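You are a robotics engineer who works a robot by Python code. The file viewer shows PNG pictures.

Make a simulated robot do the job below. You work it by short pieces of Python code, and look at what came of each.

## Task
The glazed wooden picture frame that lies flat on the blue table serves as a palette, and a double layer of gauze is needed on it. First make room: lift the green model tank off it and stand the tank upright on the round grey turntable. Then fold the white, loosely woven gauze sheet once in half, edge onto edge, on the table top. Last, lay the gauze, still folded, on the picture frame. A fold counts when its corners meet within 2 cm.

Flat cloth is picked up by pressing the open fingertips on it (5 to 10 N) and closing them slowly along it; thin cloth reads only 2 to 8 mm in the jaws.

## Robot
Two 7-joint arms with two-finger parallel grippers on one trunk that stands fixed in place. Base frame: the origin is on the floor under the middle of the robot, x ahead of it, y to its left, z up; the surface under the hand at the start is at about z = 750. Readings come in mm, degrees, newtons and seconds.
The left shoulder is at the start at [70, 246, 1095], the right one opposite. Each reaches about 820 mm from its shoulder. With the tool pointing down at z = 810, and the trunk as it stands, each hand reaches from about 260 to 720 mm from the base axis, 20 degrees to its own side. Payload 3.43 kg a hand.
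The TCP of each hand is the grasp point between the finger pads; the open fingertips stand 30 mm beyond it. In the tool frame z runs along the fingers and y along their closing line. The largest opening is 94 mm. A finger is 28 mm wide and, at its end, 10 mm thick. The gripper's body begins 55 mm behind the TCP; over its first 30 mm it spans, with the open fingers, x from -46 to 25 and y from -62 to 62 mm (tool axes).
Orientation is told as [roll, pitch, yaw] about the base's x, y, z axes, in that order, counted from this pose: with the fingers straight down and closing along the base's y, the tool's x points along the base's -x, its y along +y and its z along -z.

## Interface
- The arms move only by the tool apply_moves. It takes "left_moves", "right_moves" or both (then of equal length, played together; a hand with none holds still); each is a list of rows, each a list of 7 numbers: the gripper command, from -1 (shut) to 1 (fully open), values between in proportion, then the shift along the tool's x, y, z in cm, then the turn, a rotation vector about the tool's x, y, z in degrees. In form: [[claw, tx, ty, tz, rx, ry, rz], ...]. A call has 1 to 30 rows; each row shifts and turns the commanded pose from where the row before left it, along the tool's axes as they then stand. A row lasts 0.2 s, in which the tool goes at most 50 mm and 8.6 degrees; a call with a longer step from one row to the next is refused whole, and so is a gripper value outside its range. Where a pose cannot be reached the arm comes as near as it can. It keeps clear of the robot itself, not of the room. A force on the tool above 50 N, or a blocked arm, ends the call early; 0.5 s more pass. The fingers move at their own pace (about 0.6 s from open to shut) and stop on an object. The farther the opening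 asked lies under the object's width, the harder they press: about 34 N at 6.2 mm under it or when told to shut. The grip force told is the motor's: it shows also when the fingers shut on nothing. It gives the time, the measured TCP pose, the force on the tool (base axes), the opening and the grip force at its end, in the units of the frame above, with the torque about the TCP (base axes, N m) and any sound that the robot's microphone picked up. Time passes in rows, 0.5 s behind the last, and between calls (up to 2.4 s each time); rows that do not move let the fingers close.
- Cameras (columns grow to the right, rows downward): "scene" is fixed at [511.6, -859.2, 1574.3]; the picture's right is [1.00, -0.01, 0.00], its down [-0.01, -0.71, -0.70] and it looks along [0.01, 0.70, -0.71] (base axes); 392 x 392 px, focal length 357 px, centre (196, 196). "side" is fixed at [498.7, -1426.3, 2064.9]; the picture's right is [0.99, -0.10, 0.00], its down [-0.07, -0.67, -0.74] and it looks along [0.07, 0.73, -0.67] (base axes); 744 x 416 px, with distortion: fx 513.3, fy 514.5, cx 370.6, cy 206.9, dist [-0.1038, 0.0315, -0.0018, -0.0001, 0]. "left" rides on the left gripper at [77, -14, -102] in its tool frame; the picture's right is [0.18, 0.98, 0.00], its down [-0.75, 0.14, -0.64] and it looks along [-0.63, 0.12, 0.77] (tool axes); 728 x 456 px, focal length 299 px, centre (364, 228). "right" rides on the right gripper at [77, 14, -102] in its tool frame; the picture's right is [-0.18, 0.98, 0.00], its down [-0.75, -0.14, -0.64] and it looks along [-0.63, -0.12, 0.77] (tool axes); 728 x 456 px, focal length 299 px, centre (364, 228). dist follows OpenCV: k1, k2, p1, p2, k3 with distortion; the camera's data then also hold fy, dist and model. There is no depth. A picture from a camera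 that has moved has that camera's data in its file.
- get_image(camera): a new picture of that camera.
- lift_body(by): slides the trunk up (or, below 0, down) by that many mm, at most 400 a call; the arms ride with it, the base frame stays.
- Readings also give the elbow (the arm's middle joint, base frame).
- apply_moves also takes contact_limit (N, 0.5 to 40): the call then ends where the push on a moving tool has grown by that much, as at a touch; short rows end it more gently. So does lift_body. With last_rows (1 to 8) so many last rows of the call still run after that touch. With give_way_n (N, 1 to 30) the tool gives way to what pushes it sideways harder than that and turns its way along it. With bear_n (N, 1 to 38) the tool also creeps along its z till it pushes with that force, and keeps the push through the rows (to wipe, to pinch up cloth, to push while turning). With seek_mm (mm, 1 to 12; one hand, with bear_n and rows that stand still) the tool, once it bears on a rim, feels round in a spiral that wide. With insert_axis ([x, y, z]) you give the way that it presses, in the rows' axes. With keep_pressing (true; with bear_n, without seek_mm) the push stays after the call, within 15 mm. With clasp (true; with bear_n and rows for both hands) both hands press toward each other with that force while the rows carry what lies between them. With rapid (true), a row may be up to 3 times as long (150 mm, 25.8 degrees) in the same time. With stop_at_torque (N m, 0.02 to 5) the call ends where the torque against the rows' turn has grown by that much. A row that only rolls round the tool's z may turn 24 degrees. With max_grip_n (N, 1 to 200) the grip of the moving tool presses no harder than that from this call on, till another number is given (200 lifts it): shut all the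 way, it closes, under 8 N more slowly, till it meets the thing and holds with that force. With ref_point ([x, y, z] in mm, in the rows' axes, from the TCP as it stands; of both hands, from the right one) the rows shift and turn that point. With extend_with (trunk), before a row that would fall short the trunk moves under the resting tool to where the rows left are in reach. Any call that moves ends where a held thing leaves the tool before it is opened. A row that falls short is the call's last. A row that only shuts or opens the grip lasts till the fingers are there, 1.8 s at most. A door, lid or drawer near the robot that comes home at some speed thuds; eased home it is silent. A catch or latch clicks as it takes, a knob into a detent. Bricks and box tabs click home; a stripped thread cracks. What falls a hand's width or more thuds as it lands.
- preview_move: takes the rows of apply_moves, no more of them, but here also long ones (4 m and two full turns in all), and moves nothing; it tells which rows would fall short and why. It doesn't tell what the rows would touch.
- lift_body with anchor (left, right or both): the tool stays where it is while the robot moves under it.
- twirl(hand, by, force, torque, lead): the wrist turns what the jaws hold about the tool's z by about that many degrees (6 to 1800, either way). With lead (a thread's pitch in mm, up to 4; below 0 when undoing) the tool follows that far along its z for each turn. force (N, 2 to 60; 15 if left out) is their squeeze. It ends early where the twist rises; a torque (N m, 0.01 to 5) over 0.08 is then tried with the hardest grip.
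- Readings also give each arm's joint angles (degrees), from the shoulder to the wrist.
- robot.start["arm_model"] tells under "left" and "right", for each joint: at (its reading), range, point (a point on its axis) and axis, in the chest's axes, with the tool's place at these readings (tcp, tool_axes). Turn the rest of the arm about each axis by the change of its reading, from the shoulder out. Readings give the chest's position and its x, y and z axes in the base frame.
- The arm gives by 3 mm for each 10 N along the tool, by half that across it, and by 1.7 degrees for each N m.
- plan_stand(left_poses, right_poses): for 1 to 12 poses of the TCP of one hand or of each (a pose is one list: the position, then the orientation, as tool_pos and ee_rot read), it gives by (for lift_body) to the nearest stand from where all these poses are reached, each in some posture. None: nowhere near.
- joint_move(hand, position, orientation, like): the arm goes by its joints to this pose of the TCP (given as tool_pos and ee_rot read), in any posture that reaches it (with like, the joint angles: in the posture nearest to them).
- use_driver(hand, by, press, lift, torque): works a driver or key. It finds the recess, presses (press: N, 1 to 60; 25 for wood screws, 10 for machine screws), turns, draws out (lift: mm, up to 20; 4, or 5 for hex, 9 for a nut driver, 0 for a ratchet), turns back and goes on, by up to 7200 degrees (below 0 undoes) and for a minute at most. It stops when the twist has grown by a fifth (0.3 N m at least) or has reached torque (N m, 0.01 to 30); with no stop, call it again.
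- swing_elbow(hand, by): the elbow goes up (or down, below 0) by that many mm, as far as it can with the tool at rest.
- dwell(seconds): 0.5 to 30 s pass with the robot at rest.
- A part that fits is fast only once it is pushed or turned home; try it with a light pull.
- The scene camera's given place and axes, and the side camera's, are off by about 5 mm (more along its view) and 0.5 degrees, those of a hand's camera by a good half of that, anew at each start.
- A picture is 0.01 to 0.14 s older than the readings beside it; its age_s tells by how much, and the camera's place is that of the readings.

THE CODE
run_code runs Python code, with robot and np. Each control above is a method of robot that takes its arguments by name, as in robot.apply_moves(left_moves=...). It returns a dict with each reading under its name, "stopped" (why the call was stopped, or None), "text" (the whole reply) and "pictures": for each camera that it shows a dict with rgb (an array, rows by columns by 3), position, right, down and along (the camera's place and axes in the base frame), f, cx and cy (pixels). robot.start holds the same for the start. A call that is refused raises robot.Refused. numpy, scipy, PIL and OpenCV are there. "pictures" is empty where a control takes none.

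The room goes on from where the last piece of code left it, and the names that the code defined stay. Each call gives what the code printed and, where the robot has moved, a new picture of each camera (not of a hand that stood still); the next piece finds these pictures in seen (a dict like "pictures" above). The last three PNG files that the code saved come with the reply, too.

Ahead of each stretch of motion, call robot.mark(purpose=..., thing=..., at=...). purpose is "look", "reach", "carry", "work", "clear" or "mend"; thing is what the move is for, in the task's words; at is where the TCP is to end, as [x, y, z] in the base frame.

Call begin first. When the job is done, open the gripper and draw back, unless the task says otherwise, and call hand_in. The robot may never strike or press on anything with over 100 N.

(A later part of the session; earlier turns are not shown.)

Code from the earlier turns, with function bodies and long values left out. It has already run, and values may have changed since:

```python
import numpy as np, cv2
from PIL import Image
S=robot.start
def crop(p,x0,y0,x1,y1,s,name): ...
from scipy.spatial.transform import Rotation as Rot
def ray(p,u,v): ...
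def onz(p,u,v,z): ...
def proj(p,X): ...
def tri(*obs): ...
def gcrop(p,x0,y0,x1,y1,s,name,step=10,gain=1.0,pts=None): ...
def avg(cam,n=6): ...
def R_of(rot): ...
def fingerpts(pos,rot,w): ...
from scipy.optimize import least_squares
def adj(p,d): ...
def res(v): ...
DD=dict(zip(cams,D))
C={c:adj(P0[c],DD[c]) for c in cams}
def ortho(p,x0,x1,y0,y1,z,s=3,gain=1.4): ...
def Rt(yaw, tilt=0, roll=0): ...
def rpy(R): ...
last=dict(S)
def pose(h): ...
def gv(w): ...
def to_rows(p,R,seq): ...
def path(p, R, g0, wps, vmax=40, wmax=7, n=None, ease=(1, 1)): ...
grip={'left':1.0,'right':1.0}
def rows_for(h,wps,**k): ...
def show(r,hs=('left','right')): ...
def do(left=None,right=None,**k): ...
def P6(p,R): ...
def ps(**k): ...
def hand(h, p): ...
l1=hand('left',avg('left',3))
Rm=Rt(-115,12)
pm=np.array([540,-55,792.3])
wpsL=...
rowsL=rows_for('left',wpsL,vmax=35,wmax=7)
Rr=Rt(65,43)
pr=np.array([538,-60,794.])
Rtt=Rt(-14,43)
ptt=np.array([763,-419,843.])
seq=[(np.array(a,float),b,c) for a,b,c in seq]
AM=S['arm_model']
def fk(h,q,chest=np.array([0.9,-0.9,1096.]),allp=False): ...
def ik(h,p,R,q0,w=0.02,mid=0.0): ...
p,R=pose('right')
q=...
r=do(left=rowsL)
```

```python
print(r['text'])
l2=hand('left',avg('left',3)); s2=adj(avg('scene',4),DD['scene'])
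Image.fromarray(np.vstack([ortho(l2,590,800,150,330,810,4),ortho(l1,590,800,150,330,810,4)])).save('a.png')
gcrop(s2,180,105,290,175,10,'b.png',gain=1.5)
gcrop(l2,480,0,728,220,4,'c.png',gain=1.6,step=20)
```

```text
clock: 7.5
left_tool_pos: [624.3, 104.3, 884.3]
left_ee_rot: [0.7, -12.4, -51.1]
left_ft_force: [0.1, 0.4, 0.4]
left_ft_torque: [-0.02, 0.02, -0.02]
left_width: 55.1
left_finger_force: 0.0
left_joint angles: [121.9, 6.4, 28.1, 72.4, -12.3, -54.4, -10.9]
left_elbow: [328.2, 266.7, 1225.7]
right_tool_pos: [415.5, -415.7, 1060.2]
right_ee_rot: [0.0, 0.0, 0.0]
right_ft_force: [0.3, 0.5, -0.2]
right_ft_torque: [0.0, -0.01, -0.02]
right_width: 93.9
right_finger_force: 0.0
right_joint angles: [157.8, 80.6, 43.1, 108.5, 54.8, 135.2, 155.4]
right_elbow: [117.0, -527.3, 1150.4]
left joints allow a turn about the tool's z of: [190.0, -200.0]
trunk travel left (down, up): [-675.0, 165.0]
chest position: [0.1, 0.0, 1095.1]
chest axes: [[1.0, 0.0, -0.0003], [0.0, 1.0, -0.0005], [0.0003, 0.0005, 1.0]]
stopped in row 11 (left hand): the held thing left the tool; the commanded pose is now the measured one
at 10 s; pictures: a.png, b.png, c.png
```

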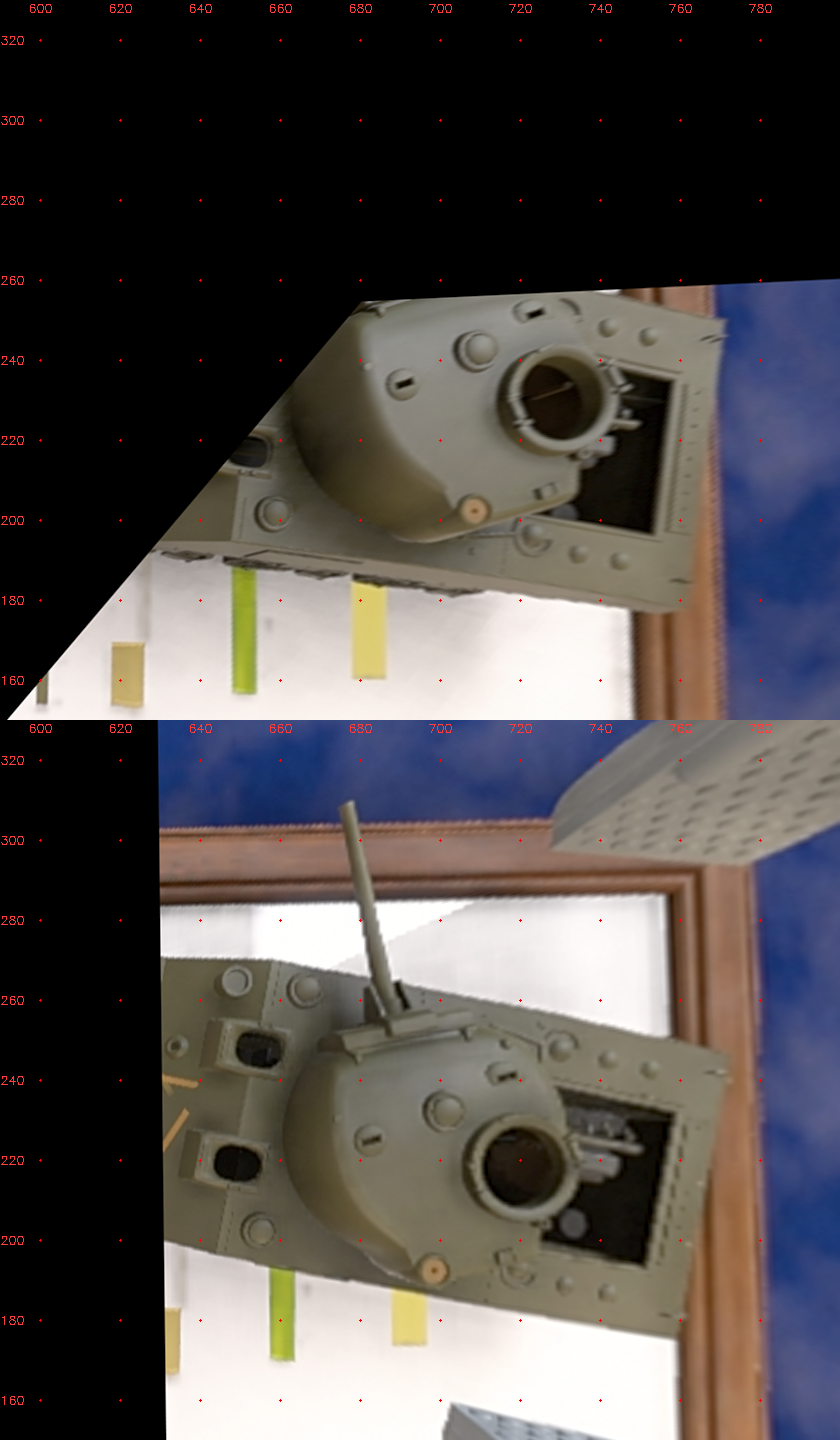

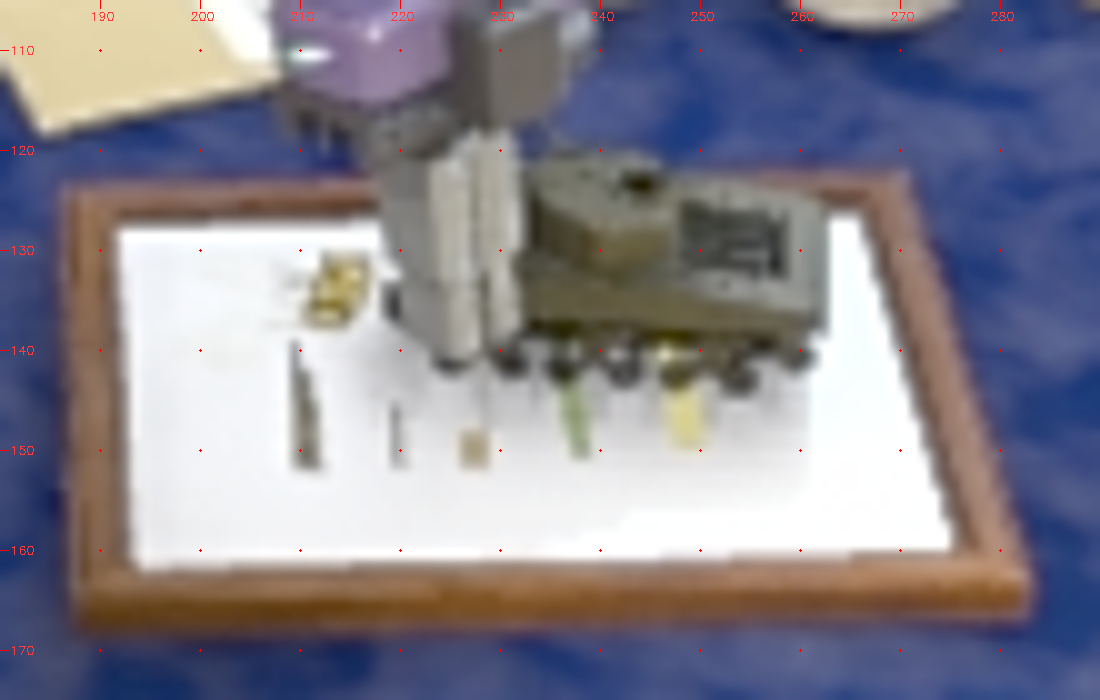

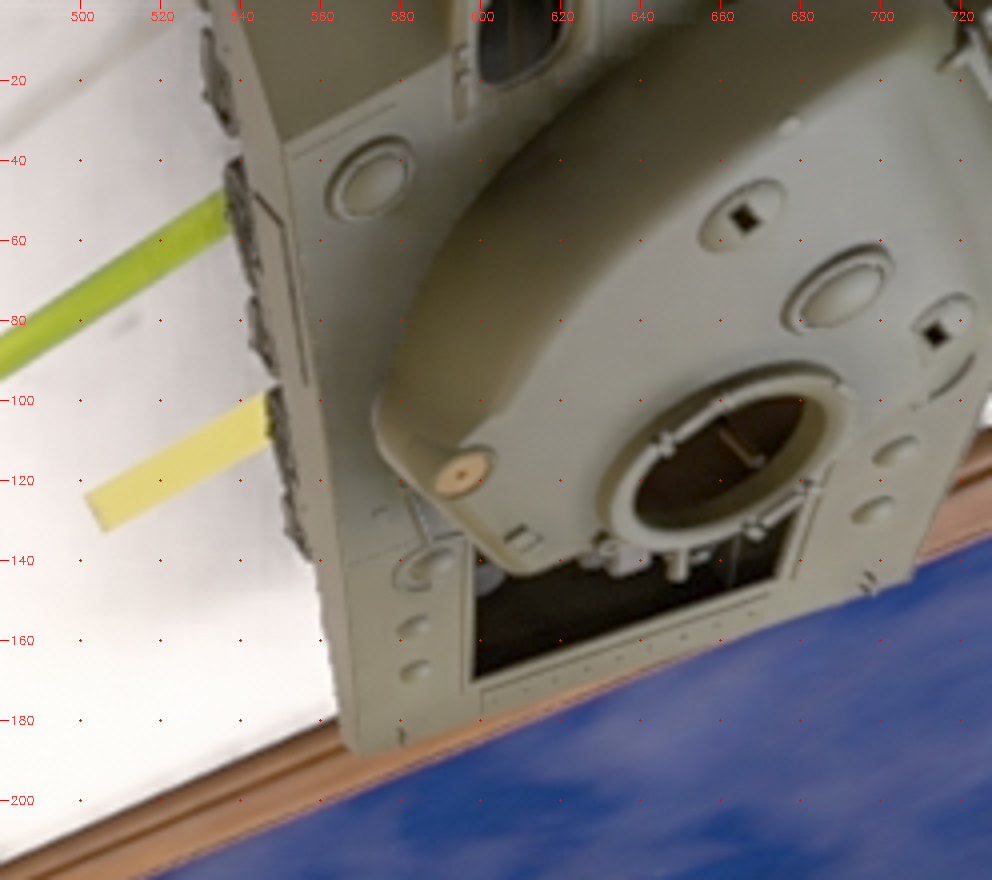

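```python
import os
print(os.listdir('.'))
g=robot.get_image(camera='left'); print(g['text']); print([k for k in g])
print(np.round(rowsL,2)[:12])
print([x[0] for x in rowsL])
# hull corners in the tool frame, from the picture after closing
def handcam(h,pos,rot):
    R=R_of(rot); R0=R_of(S[h+'_ee_rot']); M=R@R0.T; c=C[h]; q=dict(c)
    q['position']=np.array(pos)+M@(c['position']-np.array(S[h+'_tool_pos']))
    for k in('right','down','along'): q[k]=M@c[k]
    return q
cg=handcam('left',[703.7,224.8,805.3],[-0.2,-12,-11.2]); Rc=R_of([-0.2,-12,-11.2])
for z in (809,812,815):
  for uv in ((256,76),(527,130),(287,114),(489,152)):
    X=onz(cg,*uv,z); print(z,X.round(1),(Rc.T@(X-[703.7,224.8,805.3])).round(1))
print(tri((handcam('left',[703.2,224.8,805.5],[-0.2,-12,-11.1]),282,114),(l1,320,54)),tri((handcam('left',[703.2,224.8,805.5],[-0.2,-12,-11.1]),484,151),(l1,433,79)))
```

```text
['now.json', '.link', '.new', 'a.png', '.mark', 'c.png', '.shown', 'printed.txt', 'pics', 'b.png']
taken
['stopped', 'text', 'taken', 'pictures']
[[-1.   -0.19 -0.01 -0.98  0.    0.    0.  ]
 [-1.   -0.31 -0.04 -2.3   0.    0.    0.  ]
 [-1.    0.33 -1.22 -2.81  0.61  0.01  3.03]
 [-1.    0.59 -2.42 -1.22  1.31  0.01  6.5 ]
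 [-1.    0.32 -2.42 -0.69  1.32  0.01  6.49]
 [-1.    0.08 -2.35 -0.31  1.34  0.01  6.49]
 [-1.   -0.13 -2.21  0.04  1.37 -0.    6.48]
 [-1.   -0.38 -2.1   0.14  1.38 -0.    6.48]
 [-1.   -0.61 -1.97  0.23  1.38 -0.    6.48]
 [-1.   -0.81 -1.82  0.32  1.38 -0.    6.48]
 [-1.   -0.99 -1.66  0.4   1.38 -0.    6.48]
 [-1.   -1.15 -1.49  0.48  1.38 -0.    6.48]]
[-1.0, -1.0, -1.0, -1.0, -1.0, -1.0, -1.0, -1.0, -1.0, -1.0, -1.0, -1.0, -1.0, -1.0, -1.0, -1.0, -1.0, -1.0, -1.0, -1.0]
809 [644.6 196.2 809. ] [ 50.5 -39.6 -14.4]
809 [660.1 273.9 809. ] [ 50.4  39.6 -14.6]
809 [655.7 202.2 809. ] [ 41.  -31.5 -12.4]
809 [668.3 265.2 809. ] [ 40.8  32.7 -12.6]
812 [643.2 197.4 812. ] [ 51.4 -38.6 -17.6]
812 [658.1 272.2 812. ] [ 51.3  37.6 -17.9]
812 [653.8 203.2 812. ] [ 42.3 -30.9 -15.7]
812 [666.  263.9 812. ] [ 42.2  30.9 -15.9]
815 [641.8 198.7 815. ] [ 52.4 -37.7 -20.9]
815 [656.2 270.5 815. ] [ 52.3  35.5 -21.2]
815 [652.  204.2 815. ] [ 43.7 -30.3 -19.1]
815 [663.8 262.5 815. ] [ 43.5  29.1 -19.3]
(array([651.8, 202.8, 815.1]), [0.2, 0.2]) (array([664.4, 262. , 812.9]), [0.2, 0.2])
at 10 s; pictures: none, as the robot has not moved
```

```python
def from_ortho(p,x,y,z0,z):
    u,v=proj(p,[x,y,z0]); return onz(p,u,v,z)
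A=np.array([from_ortho(l1,654.6,202.7,810,815),from_ortho(l1,742,186.8,810,808),from_ortho(l1,752.5,242.7,810,808),from_ortho(l1,751.5,193.5,810,808.5),from_ortho(l1,758.8,231.8,810,808.5)])
Bn=np.array([from_ortho(l2,658.3,201.8,810,815),from_ortho(l2,745,190,810,808),from_ortho(l2,752.3,246,810,808),from_ortho(l2,753.6,196.6,810,808.5),from_ortho(l2,758,235,810,808.5)])
print(A.round(1),Bn.round(1))
a=A[:,:2]-A[:,:2].mean(0); b=Bn[:,:2]-Bn[:,:2].mean(0)
th=np.arctan2((a[:,0]*b[:,1]-a[:,1]*b[:,0]).sum(),(a*b).sum()); M=np.array([[np.cos(th),-np.sin(th)],[np.sin(th),np.cos(th)]])
print(np.degrees(th), M@(np.array([703,223.5])-A[:,:2].mean(0))+Bn[:,:2].mean(0), np.linalg.norm(b-a@M.T,axis=1))
```

```text
[[652.6 203.6 815. ]
 [743.8 186.3 808. ]
 [754.5 242.9 808. ]
 [753.  193.2 808.5]
 [760.3 231.8 808.5]] [[654.9 200.7 815. ]
 [747.4 190.3 808. ]
 [754.8 247.  808. ]
 [755.5 196.9 808.5]
 [759.9 235.6 808.5]]
3.7352768040446565 [703.93795177 224.08386269] [0.17239211 0.7188028  0.79020638 0.3738845  0.85445199]
at 10 s; pictures: none, as the robot has not moved
```

```python
Rg=Rt(-7.3,12); pg=np.array([704,224.,806.])
robot.mark(purpose='mend',thing='green model tank',at=list(map(float,pg)))
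grip['left']=gv(55)
rows=rows_for('left',[([655,180,898],Rt(-25,12),1),(pg-88*Rg[:,2],Rg,1),(pg-55*Rg[:,2],Rg,1),(pg,Rg,1)],vmax=25,wmax=7)
print(len(rows))
r=do(left=rows,max_grip_n=25)
```

```text
12
stopped: None clock 12.8 chest [-0.4, -0.6, 1095.6]
left [703.9 224.9 805.9] [ -0.3 -11.7  -7.4] [-0.8 -0.2 -0.8] [-0.02  0.03  0.  ] 92.0 0.1 [101.8   4.3  14.5  41.7  -1.3 -58.4  15.2] [ 359.4  260.2 1125.1]
at 13 s; pictures: scene, left, side
```

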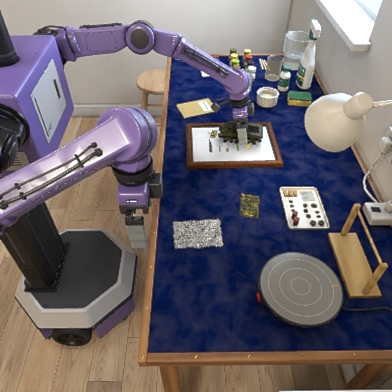

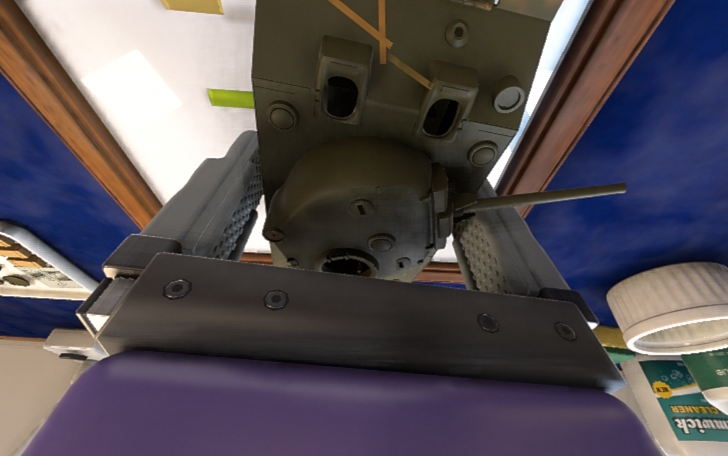

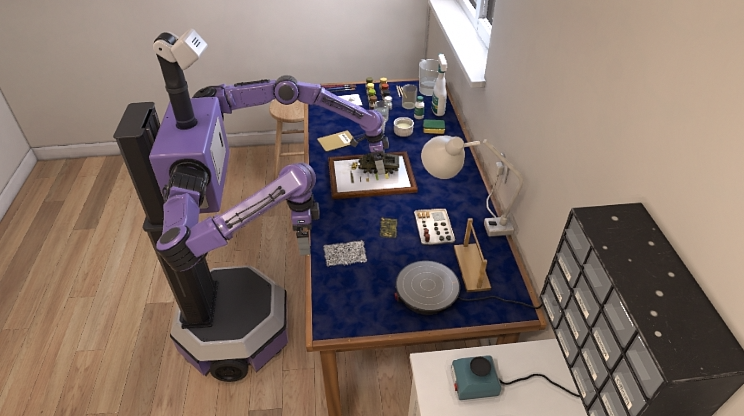

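```python
l3=hand('left',avg('left',3))
gcrop(l3,240,0,560,160,4,'a.png',gain=1.6,step=20)
print(sorted(os.listdir('pics')))
gcrop(l1,290,0,480,100,6,'b.png',gain=1.6,step=20)
```

```text
['000_left.json', '000_left.png', '000_right.json', '000_right.png', '000_scene.json', '000_scene.png', '000_side.json', '000_side.png', '001_left.json', '001_left.png', '001_right.json', '001_right.png', '001_scene.json', '001_scene.png', '001_side.json', '001_side.png', '002_scene.json', '002_scene.png', '003_scene.json', '003_scene.png', '004_scene.json', '004_scene.png', '005_scene.json', '005_scene.png', '006_scene.json', '006_scene.png', '007_scene.json', '007_scene.png', '008_side.json', '008_side.png', '009_side.json', '009_side.png', '010_side.json', '010_side.png', '011_side.json', '011_side.png', '012_side.json', '012_side.png', '013_side.json', '013_side.png', '014_left.json', '014_left.png', '015_left.json', '015_left.png', '016_left.json', '016_left.png', '017_left.json', '017_left.png', '018_left.json', '018_left.png', '019_left.json', '019_left.png', '020_right.json', '020_right.png', '021_right.json', '021_right.png', '022_right.json', '022_right.png', '023_right.json', '023_right.png', '024_right.json', '024_right.png', '025_right.json', '025_right.png', '039_left.json', '039_left.png', '039_right.json', '039_right.png', '039_scene.json', '039_scene.png', '039_side.json', '039_side.png', '041_left.json', '041_left.png', '042_left.json', '042_left.png', '043_left.json', '043_left.png', '044_left.json', '044_left.png', '044_right.json', '044_right.png', '044_scene.json', '044_scene.png', '044_side.json', '044_side.png', '046_left.json', '046_left.png', '046_right.json', '046_right.png', '046_scene.json', '046_scene.png', '046_side.json', '046_side.png', '048_left.json',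 '048_left.png', '048_right.json', '048_right.png', '048_scene.json', '048_scene.png', '048_side.json', '048_side.png', '051_left.json', '051_left.png', '051_right.json', '051_right.png', '051_scene.json', '051_scene.png', '051_side.json', '051_side.png', '053_left.json', '053_left.png', '053_right.json', '053_right.png', '053_scene.json', '053_scene.png', '053_side.json', '053_side.png', '054_left.json', '054_left.png', '055_left.json', '055_left.png', '056_left.json', '056_left.png', '057_scene.json', '057_scene.png', '058_scene.json', '058_scene.png', '059_scene.json', '059_scene.png', '060_scene.json', '060_scene.png', '061_left.json', '061_left.png', '063_left.json', '063_left.png', '063_right.json', '063_right.png', '063_scene.json', '063_scene.png', '063_side.json', '063_side.png', '064_left.json', '064_left.png', '065_left.json', '065_left.png', '066_left.json', '066_left.png']
at 13 s; pictures: a.png, b.png
```

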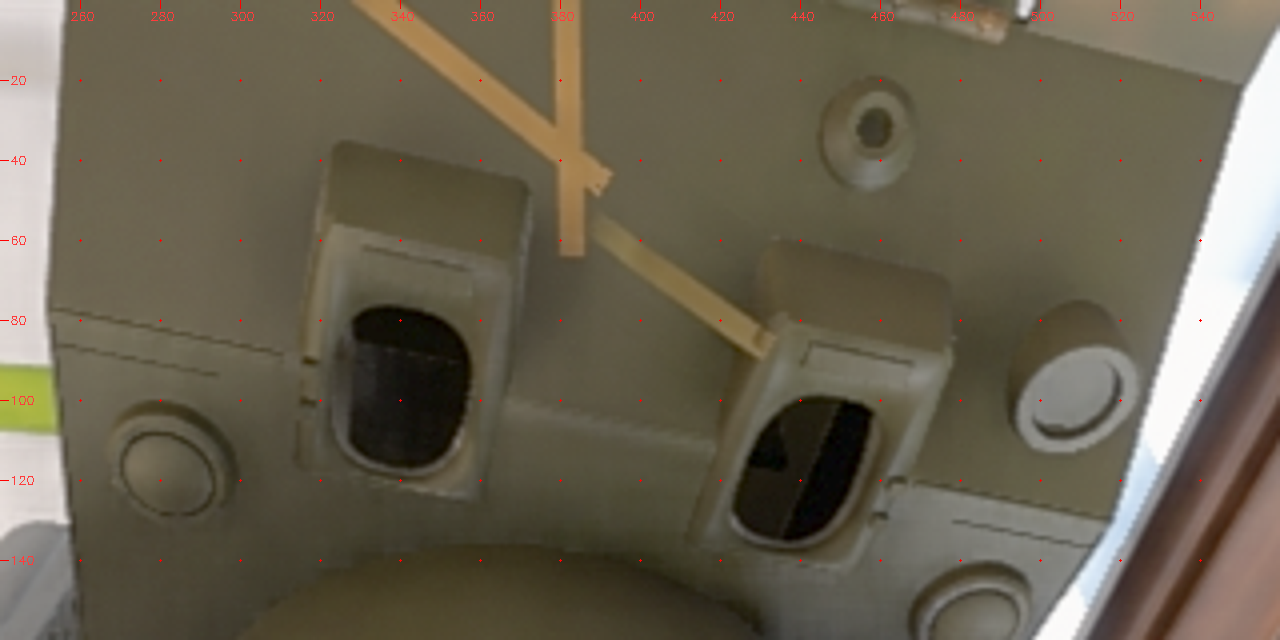

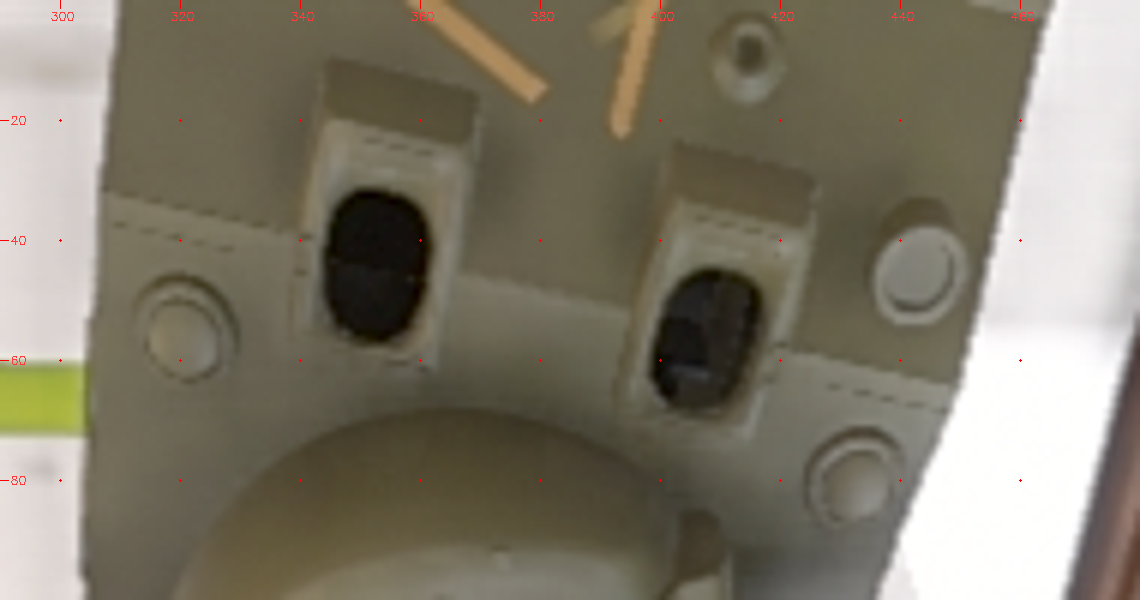

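```python
r=do(left=[[-1,0,0,0,0,0,0]]*4,max_grip_n=25)
```

```text
stopped: None clock 14.3 chest [-0.5, -0.6, 1095.6]
left [704.1 224.5 805.7] [ -0.2 -11.7  -7.4] [-0.8  0.  -0.3] [ 0.08 -0.03  0.02] 78.7 23.1 [101.6   4.2  14.5  41.4  -1.3 -58.5  15.3] [ 358.9  261.3 1126.8]
at 14 s; pictures: scene, left, side
```

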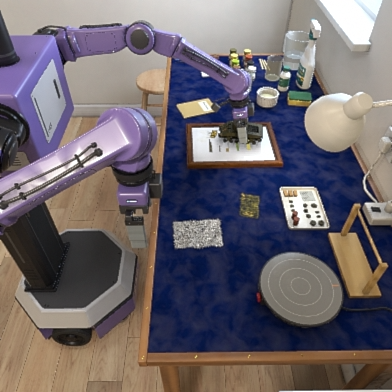

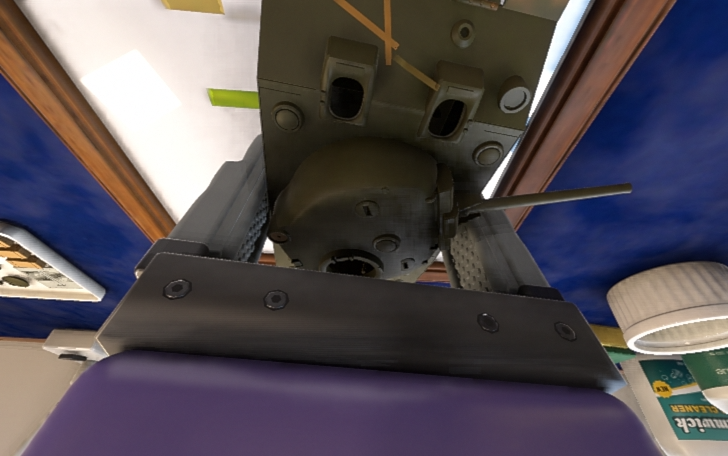

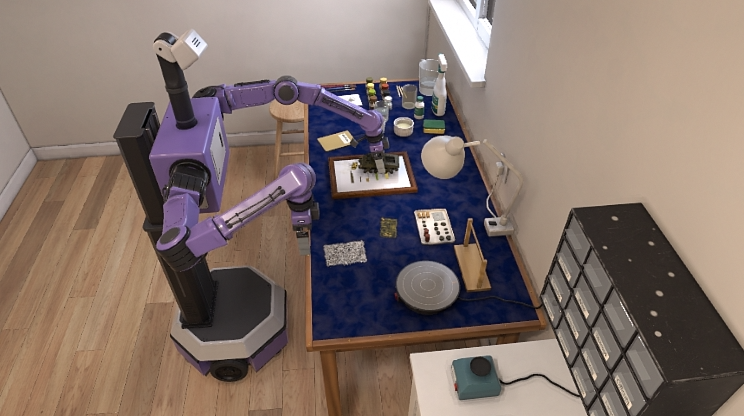

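```python
robot.mark(purpose='carry',thing='green model tank',at=list(map(float,pm)))
p,R=pose('left'); pgrasp=p.copy(); Rgrasp=R.copy()
rows=to_rows(p,R,[(p+[0,0,d],R,-1) for d in (1,3,5.5,8,8,8,8)])
r=do(left=rows); print(r['text'])
```

```text
stopped: None clock 15.8 chest [-0.2, -0.5, 1095.6]
left [703.  223.2 813.9] [ -0.3 -11.7  -7.4] [ 0.2  0.7 -1.5] [0.   0.01 0.02] 78.7 23.0 [103.1   4.3  14.5  42.7  -1.2 -58.7  15.5] [ 358.8  256.1 1135.3]
clock: 15.8
left_tool_pos: [703.0, 223.2, 813.9]
left_ee_rot: [-0.3, -11.7, -7.4]
left_ft_force: [0.2, 0.7, -1.5]
left_mean force: [0.05, 0.0, -1.47]
left_ft_torque: [0.0, 0.01, 0.02]
left_width: 78.7
left_finger_force: 23.0
left_joint angles: [103.1, 4.3, 14.5, 42.7, -1.2, -58.7, 15.5]
left_elbow: [358.8, 256.1, 1135.3]
right_tool_pos: [415.5, -416.3, 1060.0]
right_ee_rot: [0.0, 0.0, 0.0]
right_ft_force: [0.4, -0.3, 0.0]
right_mean force: [-0.03, 0.02, -0.34]
right_ft_torque: [0.01, -0.01, 0.02]
right_width: 93.9
right_finger_force: 0.2
right_joint angles: [157.8, 80.6, 43.1, 108.5, 54.8, 135.2, 155.4]
right_elbow: [117.0, -527.3, 1150.4]
left joints allow a turn about the tool's z of: [200.0, -170.0]
trunk travel left (down, up): [-675.0, 165.0]
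chest position: [-0.2, -0.5, 1095.6]
chest axes: [[1.0, 0.0, -0.0004], [0.0, 1.0, 0.0001], [0.0004, -0.0001, 1.0]]
at 16 s; pictures: scene, left, side
```

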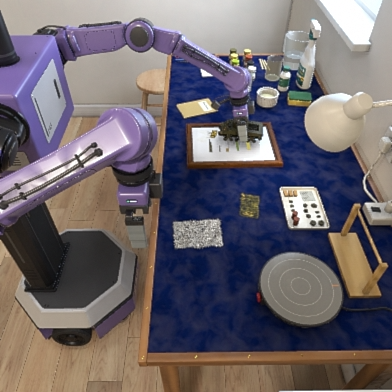

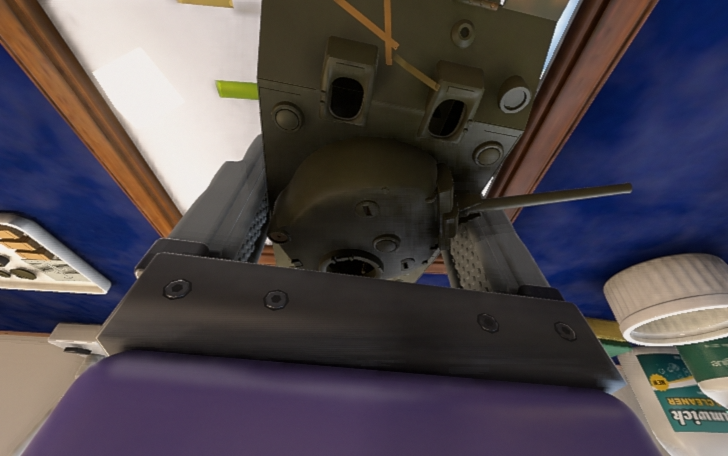

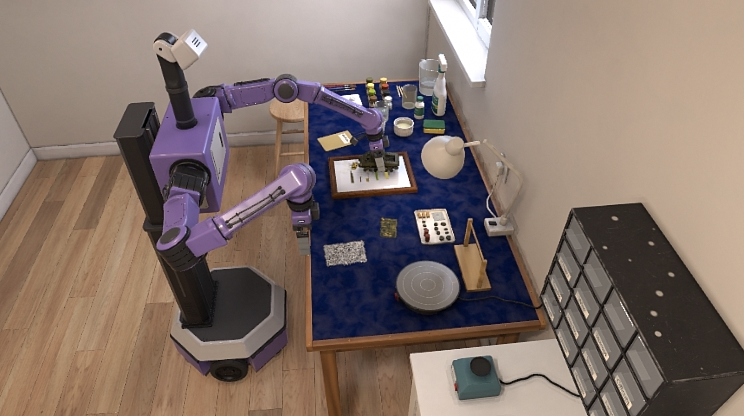

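```python
Rm=Rt(-115,11.7); pm=np.array([540,-55,792.7])
p,R=pose('left')
wpsL=[(p+[-4,-3,26],R,-1),([655,160,852],Rt(-30,11.7),-1),([560,-15,846],Rt(-100,11.7),-1),(pm+[0,0,24],Rm,-1),(pm+[0,0,7],Rm,-1)]
rowsL=rows_for('left',wpsL,vmax=20,wmax=5.5); print(len(rowsL))
r=do(left=rowsL)
```

```text
25
stopped: None clock 21.2 chest [-0.3, -0.8, 1095.6]
left [543.  -54.3 798.5] [ 1.000e-01 -1.160e+01 -1.143e+02] [-0.1 -0.3 -1.7] [ 0.03  0.   -0.01] 78.7 23.1 [103.8  -6.2  43.9  61.8 -19.9 -63.4 -53.9] [ 352.4  194.  1143.8]
at 21 s; pictures: scene, left, side
```

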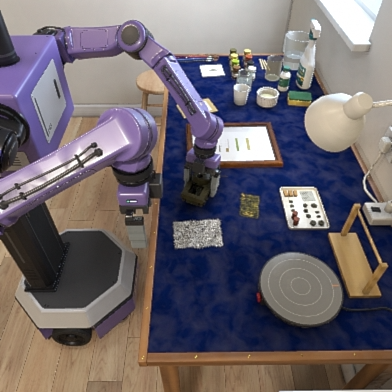

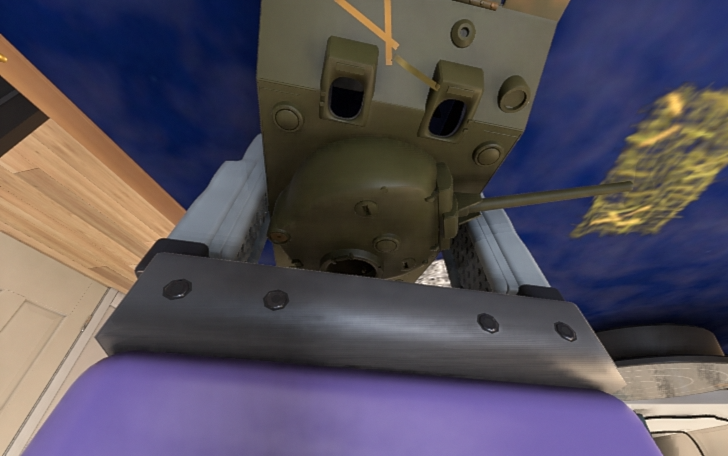

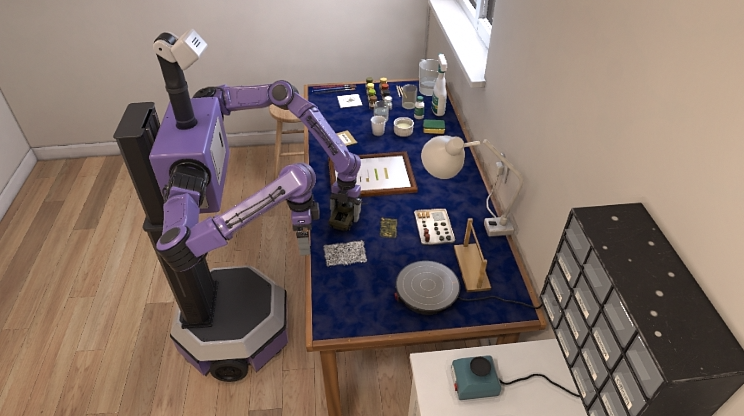

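```python
p,R=pose('left')
rows=to_rows(p,R,[(p+[0,0,-d],R,-1) for d in (2.5,4.5,6,7.5,9,10.5,12,13.5)])
r=do(left=rows,contact_limit=3)
```

```text
stopped: stopped in row 4 (left hand): the force on the tool changed by as much as was asked; the commanded pose now lies on the row's line, as far along as the tool got clock 22.4 chest [-0.2, -0.8, 1095.5]
left [543.2 -55.1 796.4] [  -0.2  -11.2 -114.8] [ 0.   0.4 -2. ] [ 0.    0.01 -0.02] 78.7 23.1 [103.3  -6.9  43.7  60.8 -19.9 -64.1 -54.1] [ 353.3  191.  1139.8]
at 22 s; pictures: scene, left, side
```

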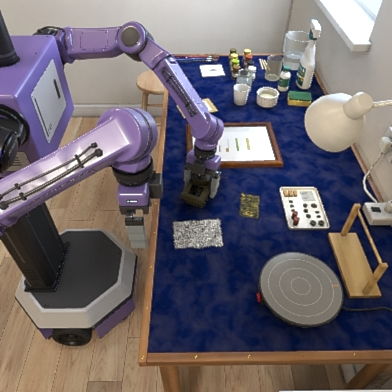

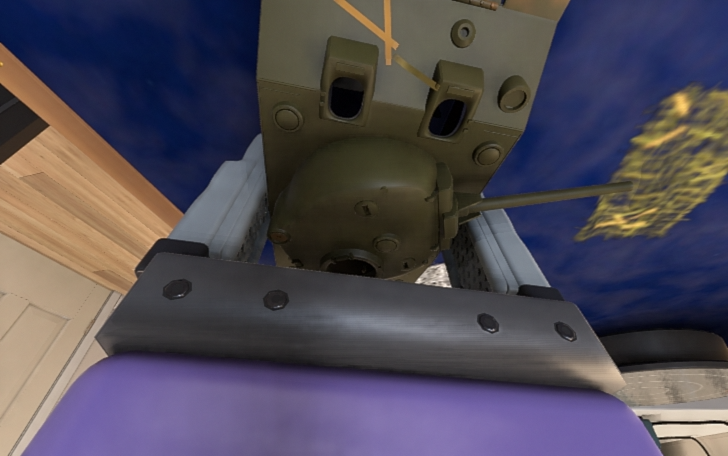

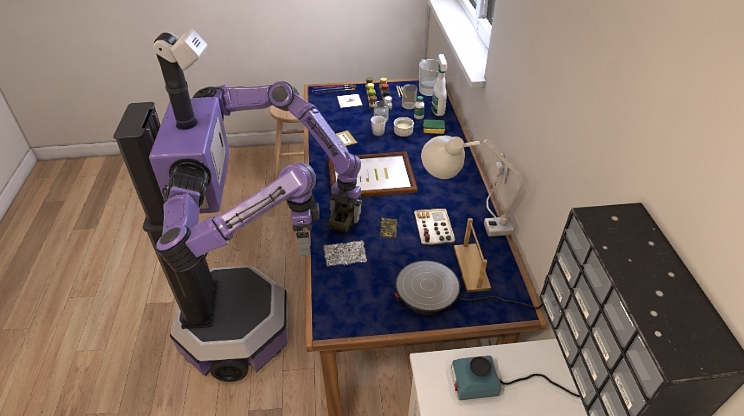

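```python
p,R=pose('left'); pmid=p.copy(); Rmid=R.copy()
park=np.array([545,90,930.])
robot.mark(purpose='clear',thing='green model tank',at=list(map(float,park)))
p1=p+[0,0,-1.0]
seq=[(p1,R,-1),(p1,R,1),(p1,R,1)]+path(p1,R,1,[(p1-45*R[:,2],R,1),(p1-85*R[:,2],R,1),(park,Rt(-95,30),1)],vmax=30)
rows=to_rows(p,R,seq); print(len(rows)); 
r=do(left=rows)
```

```text
13
stopped: None clock 25.6 chest [0.6, -1.5, 1096.2]
left [544.8  90.2 928.8] [  0.2 -30.2 -95. ] [0.2 0.  0.6] [0.01 0.02 0.02] 93.7 0.0 [121.8  30.2  45.1  89.6 -12.6 -59.5 -54.1] [ 304.1  375.2 1218.4]
at 26 s; pictures: scene, left, side
```

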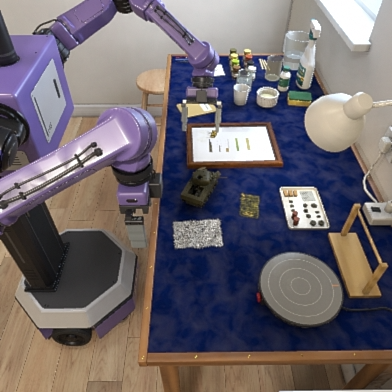

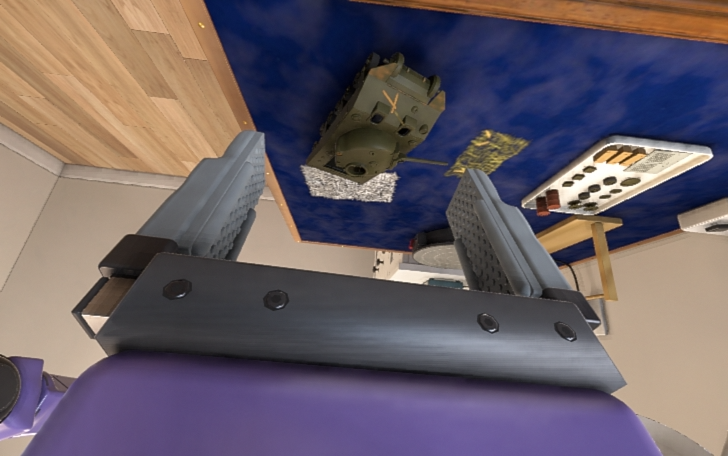

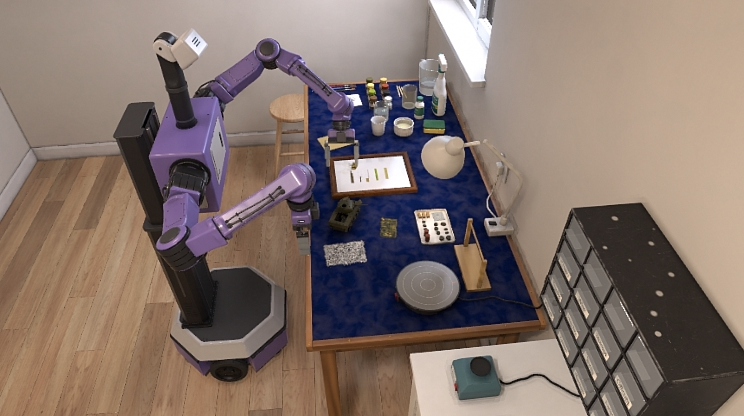

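```python
az=65.2; ua=np.array([np.cos(np.radians(az)),np.sin(np.radians(az)),0])
Rr=Rt(az,43); pr=np.array([543.2,-55.1,797.5])-10*ua
pre=pr-125*Rr[:,2]
q0=np.array(last['right_joint angles'])
for like in ([124,42,33,112,-30,-14,-47],[115,55,50,115,-60,-20,-20],[135,30,20,112,-10,-25,-60]):
    q1,e=ik('right',pre,Rr,like); print(q1.round(),round(e,2),fk('right',q1,allp=True)[2][3].round())
    for s in np.linspace(0,1,9):
        p,T,pts=fk('right',q0+s*(q1-q0),allp=True)
        print('  ',p.round(),'cam',(p+T@[77,14,-102]).round(),'z',T[:,2].round(2),'wrist',pts[5].round())
l4=hand('left',avg('left',3))
Image.fromarray(ortho(l4,470,660,-160,60,802,4)).save('a.png')
```

```text
[131.  47.  29. 116. -29. -20. -46.] 0.0 [ 243. -450. 1212.]
   [ 416. -416. 1061.] cam [ 338. -402. 1163.] z [ 0. -0. -1.] wrist [ 415. -416. 1251.]
   [ 481. -453. 1057.] cam [ 384. -457. 1142.] z [ 0.27 -0.32 -0.91] wrist [ 430. -393. 1230.]
   [ 544. -463. 1075.] cam [ 455. -480. 1166.] z [ 0.54 -0.49 -0.69] wrist [ 442. -370. 1206.]
   [ 600. -436. 1098.] cam [ 525. -438. 1202.] z [ 0.78 -0.46 -0.43] wrist [ 452. -349. 1179.]
   [ 637. -374. 1107.] cam [ 562. -339. 1205.] z [ 0.94 -0.24 -0.23] wrist [ 458. -328. 1151.]
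   [ 647. -291. 1088.] cam [ 549. -236. 1150.] z [ 0.98  0.09 -0.17] wrist [ 461. -309. 1121.]
   [ 625. -211. 1038.] cam [ 500. -185. 1057.] z [ 0.86  0.42 -0.27] wrist [ 460. -291. 1090.]
   [ 573. -156.  967.] cam [ 452. -201.  967.] z [ 0.61  0.62 -0.49] wrist [ 456. -274. 1059.]
   [ 503. -142.  889.] cam [ 438. -250.  911.] z [ 0.29  0.62 -0.73] wrist [ 449. -259. 1028.]
[117.  58.  48. 116. -56. -31. -22.] 0.0 [ 232. -482. 1155.]
   [ 416. -416. 1061.] cam [ 338. -402. 1163.] z [ 0. -0. -1.] wrist [ 415. -416. 1251.]
   [ 488. -463. 1061.] cam [ 386. -461. 1139.] z [ 0.31 -0.35 -0.88] wrist [ 429. -397. 1229.]
   [ 556. -476. 1090.] cam [ 454. -489. 1167.] z [ 0.61 -0.52 -0.6 ] wrist [ 440. -378. 1205.]
   [ 611. -443. 1126.] cam [ 517. -449. 1212.] z [ 0.85 -0.44 -0.28] wrist [ 449. -358. 1178.]
   [ 643. -368. 1141.] cam [ 547. -348. 1224.] z [ 0.99 -0.15 -0.05] wrist [ 456. -339. 1150.]
   [ 644. -274. 1120.] cam [ 531. -241. 1172.] z [ 0.97  0.24 -0.  ] wrist [ 459. -319. 1120.]
   [ 613. -191. 1060.] cam [ 485. -185. 1073.] z [ 0.81  0.57 -0.16] wrist [ 459. -299. 1090.]
   [ 560. -143.  976.] cam [ 444. -199.  973.] z [ 0.55  0.72 -0.43] wrist [ 456. -279. 1059.]
   [ 503. -142.  889.] cam [ 438. -250.  911.] z [ 0.29  0.62 -0.73] wrist [ 449. -259. 1028.]
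[135.  42.  24. 116. -10. -18. -64.] 0.0 [ 248. -433. 1233.]
   [ 416. -416. 1061.] cam [ 338. -402. 1163.] z [ 0. -0. -1.] wrist [ 415. -416. 1251.]
   [ 477. -445. 1054.] cam [ 385. -455. 1143.] z [ 0.24 -0.29 -0.93] wrist [ 431. -390. 1230.]
   [ 538. -452. 1065.] cam [ 458. -475. 1163.] z [ 0.5  -0.45 -0.74] wrist [ 444. -366. 1206.]
   [ 592. -426. 1079.] cam [ 532. -430. 1193.] z [ 0.73 -0.44 -0.53] wrist [ 453. -343. 1179.]
   [ 630. -371. 1082.] cam [ 570. -331. 1189.] z [ 0.9  -0.25 -0.36] wrist [ 459. -322. 1151.]
   [ 643. -296. 1063.] cam [ 555. -232. 1133.] z [ 0.95  0.04 -0.3 ] wrist [ 462. -303. 1121.]
   [ 624. -220. 1019.] cam [ 503. -187. 1044.] z [ 0.86  0.35 -0.37] wrist [ 461. -287. 1090.]
   [ 575. -164.  957.] cam [ 453. -205.  962.] z [ 0.62  0.57 -0.54] wrist [ 456. -272. 1059.]
   [ 503. -142.  889.] cam [ 438. -250.  911.] z [ 0.29  0.62 -0.73] wrist [ 449. -259. 1028.]
at 26 s; pictures: a.png
```

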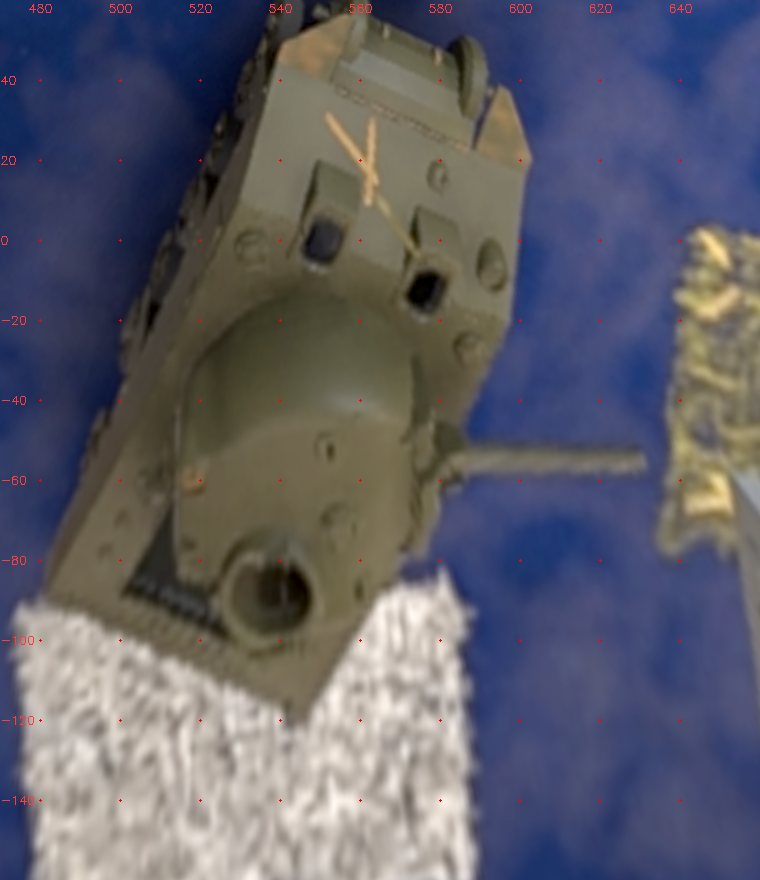

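```python
robot.mark(purpose='reach',thing='green model tank',at=list(map(float,pr)))
r=robot.joint_move(hand='right',position=list(map(float,pre)),orientation=list(map(float,rpy(Rr))),like=[135,42,24,116,-10,-18,-64])
last.update({x:y for x,y in r.items() if x!='pictures'}); show(r)
r1=hand('right',avg('right',3))
Image.fromarray(ortho(r1,460,660,-160,60,798,4)).save('a.png')
```

```text
stopped: None clock 29.8 chest [1.0, -0.7, 1094.5]
left [545.   90.1 928.8] [  0.2 -30.2 -94.9] [ 0.2 -0.5  0.2] [ 0.   -0.01  0.  ] 93.7 0.0 [122.   30.2  45.1  89.5 -12.5 -59.7 -53.9] [ 302.2  374.4 1213.6]
right [ 503.8 -141.2  889. ] [ -0.1 -43.3  65.3] [-0.8  0.   0.1] [ 0.   -0.03  0.01] 93.9 0.0 [134.6  42.7  24.2 115.6 -10.8 -17.8 -62.6] [ 246.8 -435.2 1230.2]
at 30 s; pictures: scene, right, side, a.png
```

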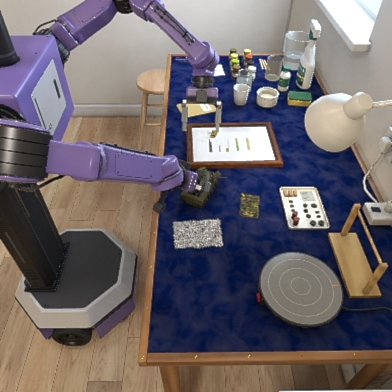

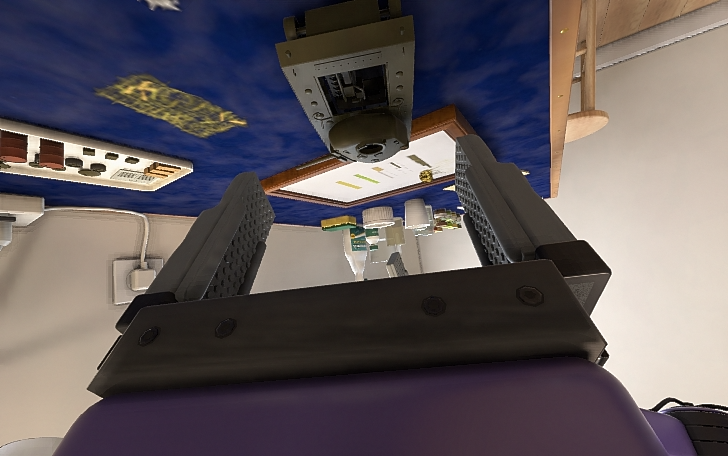

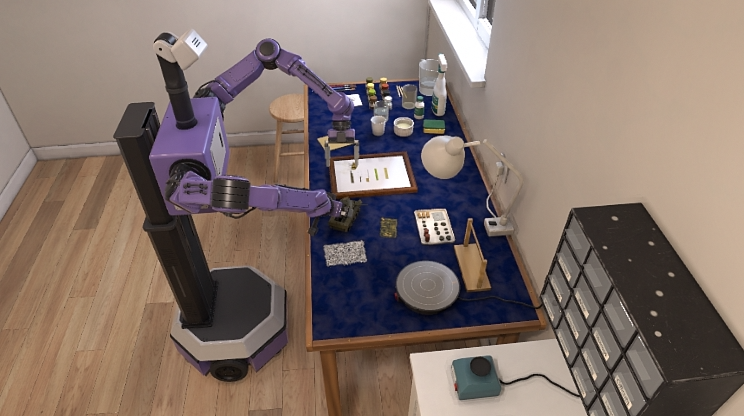

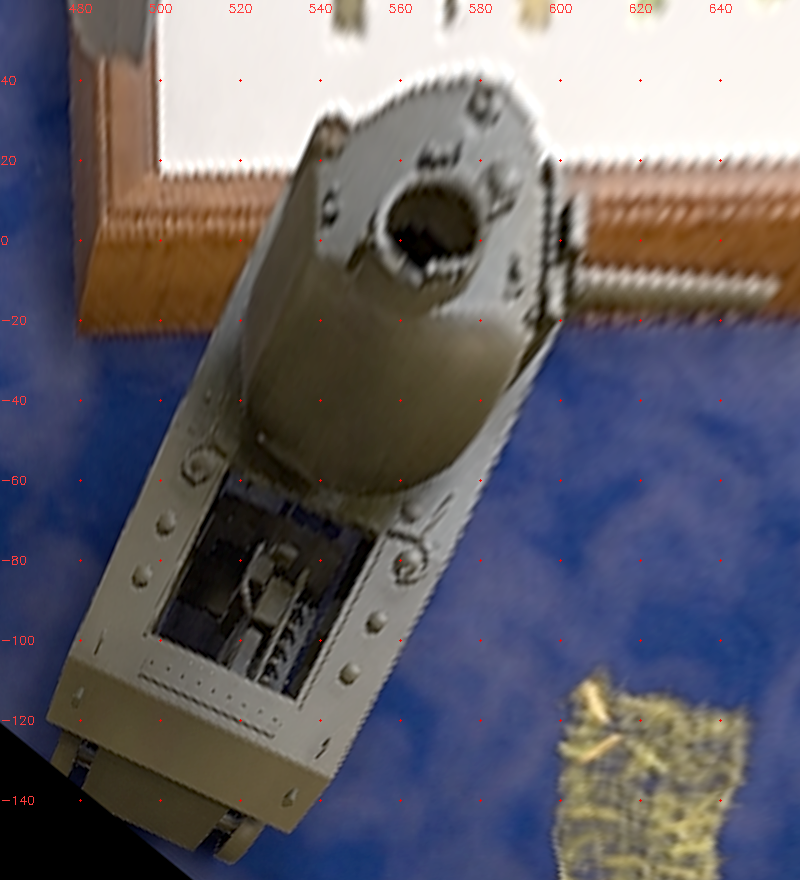

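```python
p,R=pose('right')
raw=seen['right']
for nm,c in (('raw',raw),('adj',r1)):
    print(nm,[proj(c,p+R@np.array([sx*12,sy*47,29])).round(1) for sy in(-1,1) for sx in (1,-1)])
    for z in (795,):
        a=from_ortho(r1,477,-104.5,798,798); u1=proj(r1,a); u2=proj(r1,[543,-134,798])
        X=(onz(c,*u1,z)+onz(c,*u2,z))/2; print(X, (R.T@(X-p)).round(1))
gcrop(r1,230,120,500,230,4,'a.png',gain=1.6)
Rtt=Rt(-14,43); ptt=np.array([760,-418,841.])
seq=[(pr,Rr,1),(pr+[0,0,55],Rr,1),([600,-200,880],Rt(40,43),1),([680,-330,885],Rt(10,43),1),(ptt+[0,0,35],Rtt,1),(ptt,Rtt,1),(ptt-110*Rtt[:,2],Rtt,1)]
seq=[(np.array(a,float),b,c) for a,b,c in seq]
print(robot.preview_move(right_moves=to_rows(p,R,seq))['text'])
```

```text
raw [array([266.1, 175.9]), array([283.1, 213.7]), array([458.3, 143.3]), array([457.5, 187.1])]
[ 513.94894028 -120.88701487  795.        ] [47.9 -0.6 84. ]
adj [array([254.8, 174.2]), array([273. , 212.9]), array([450.1, 141.8]), array([450. , 186.5])]
[ 511.96620554 -115.92398439  795.        ] [45.3  3.3 86.5]
every row is in reach
at 30 s; pictures: scene, side, a.png
```

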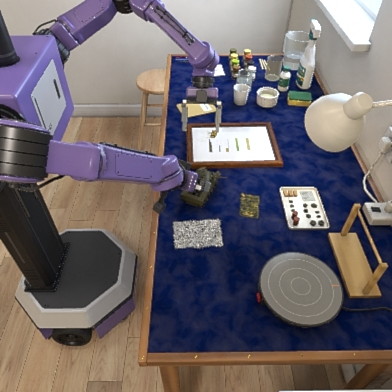

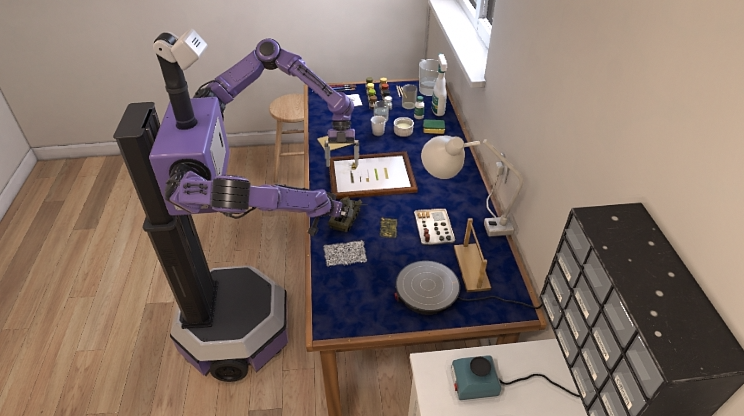

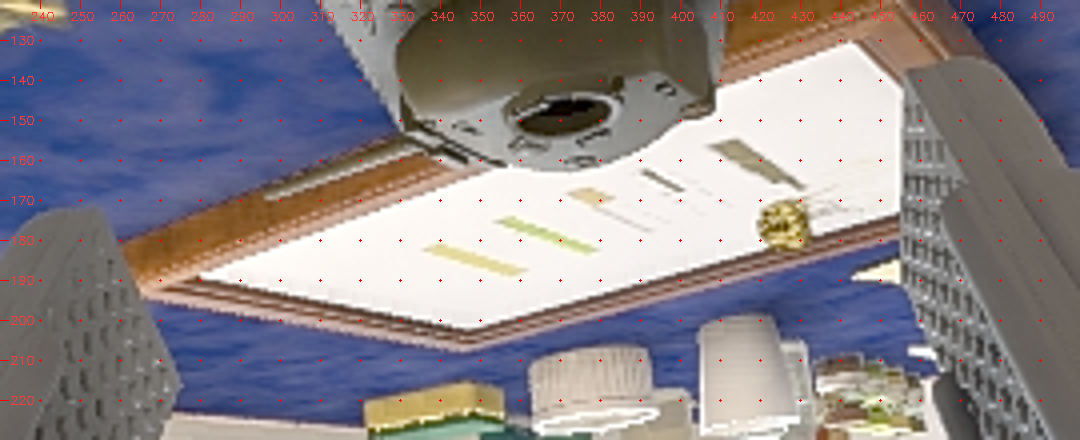

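```python
prg=pr+1.5*Rr[:,1]
robot.mark(purpose='reach',thing='green model tank',at=list(map(float,prg)))
rows=rows_for('right',[(prg,Rr,1)],vmax=25)
r=do(right=rows)
if r['stopped'] is None and np.linalg.norm(r['right_ft_force'])<3:
    r=do(right=[[-1,0,0,0,0,0,0]]*3,max_grip_n=28)
```

```text
stopped: None clock 31.6 chest [1.0, -0.6, 1094.5]
right [537.  -63.7 796.6] [  0.1 -42.6  65.3] [ 0.  -0.4 -0.8] [-0.02  0.03  0.02] 93.9 0.1 [110.7  28.4  36.2 100.2 -11.8  -7.8 -65.2] [ 324.4 -370.7 1169.3]
stopped: None clock 32.7 chest [0.9, -0.7, 1094.5]
right [537.2 -63.7 796.4] [  0.  -42.6  65.3] [-0.2  0.4  0.3] [-0.01 -0.01 -0.02] 78.8 26.1 [110.7  28.4  36.2 100.1 -11.8  -7.9 -65.2] [ 324.4 -370.7 1169.3]
at 33 s; pictures: scene, right, side
```

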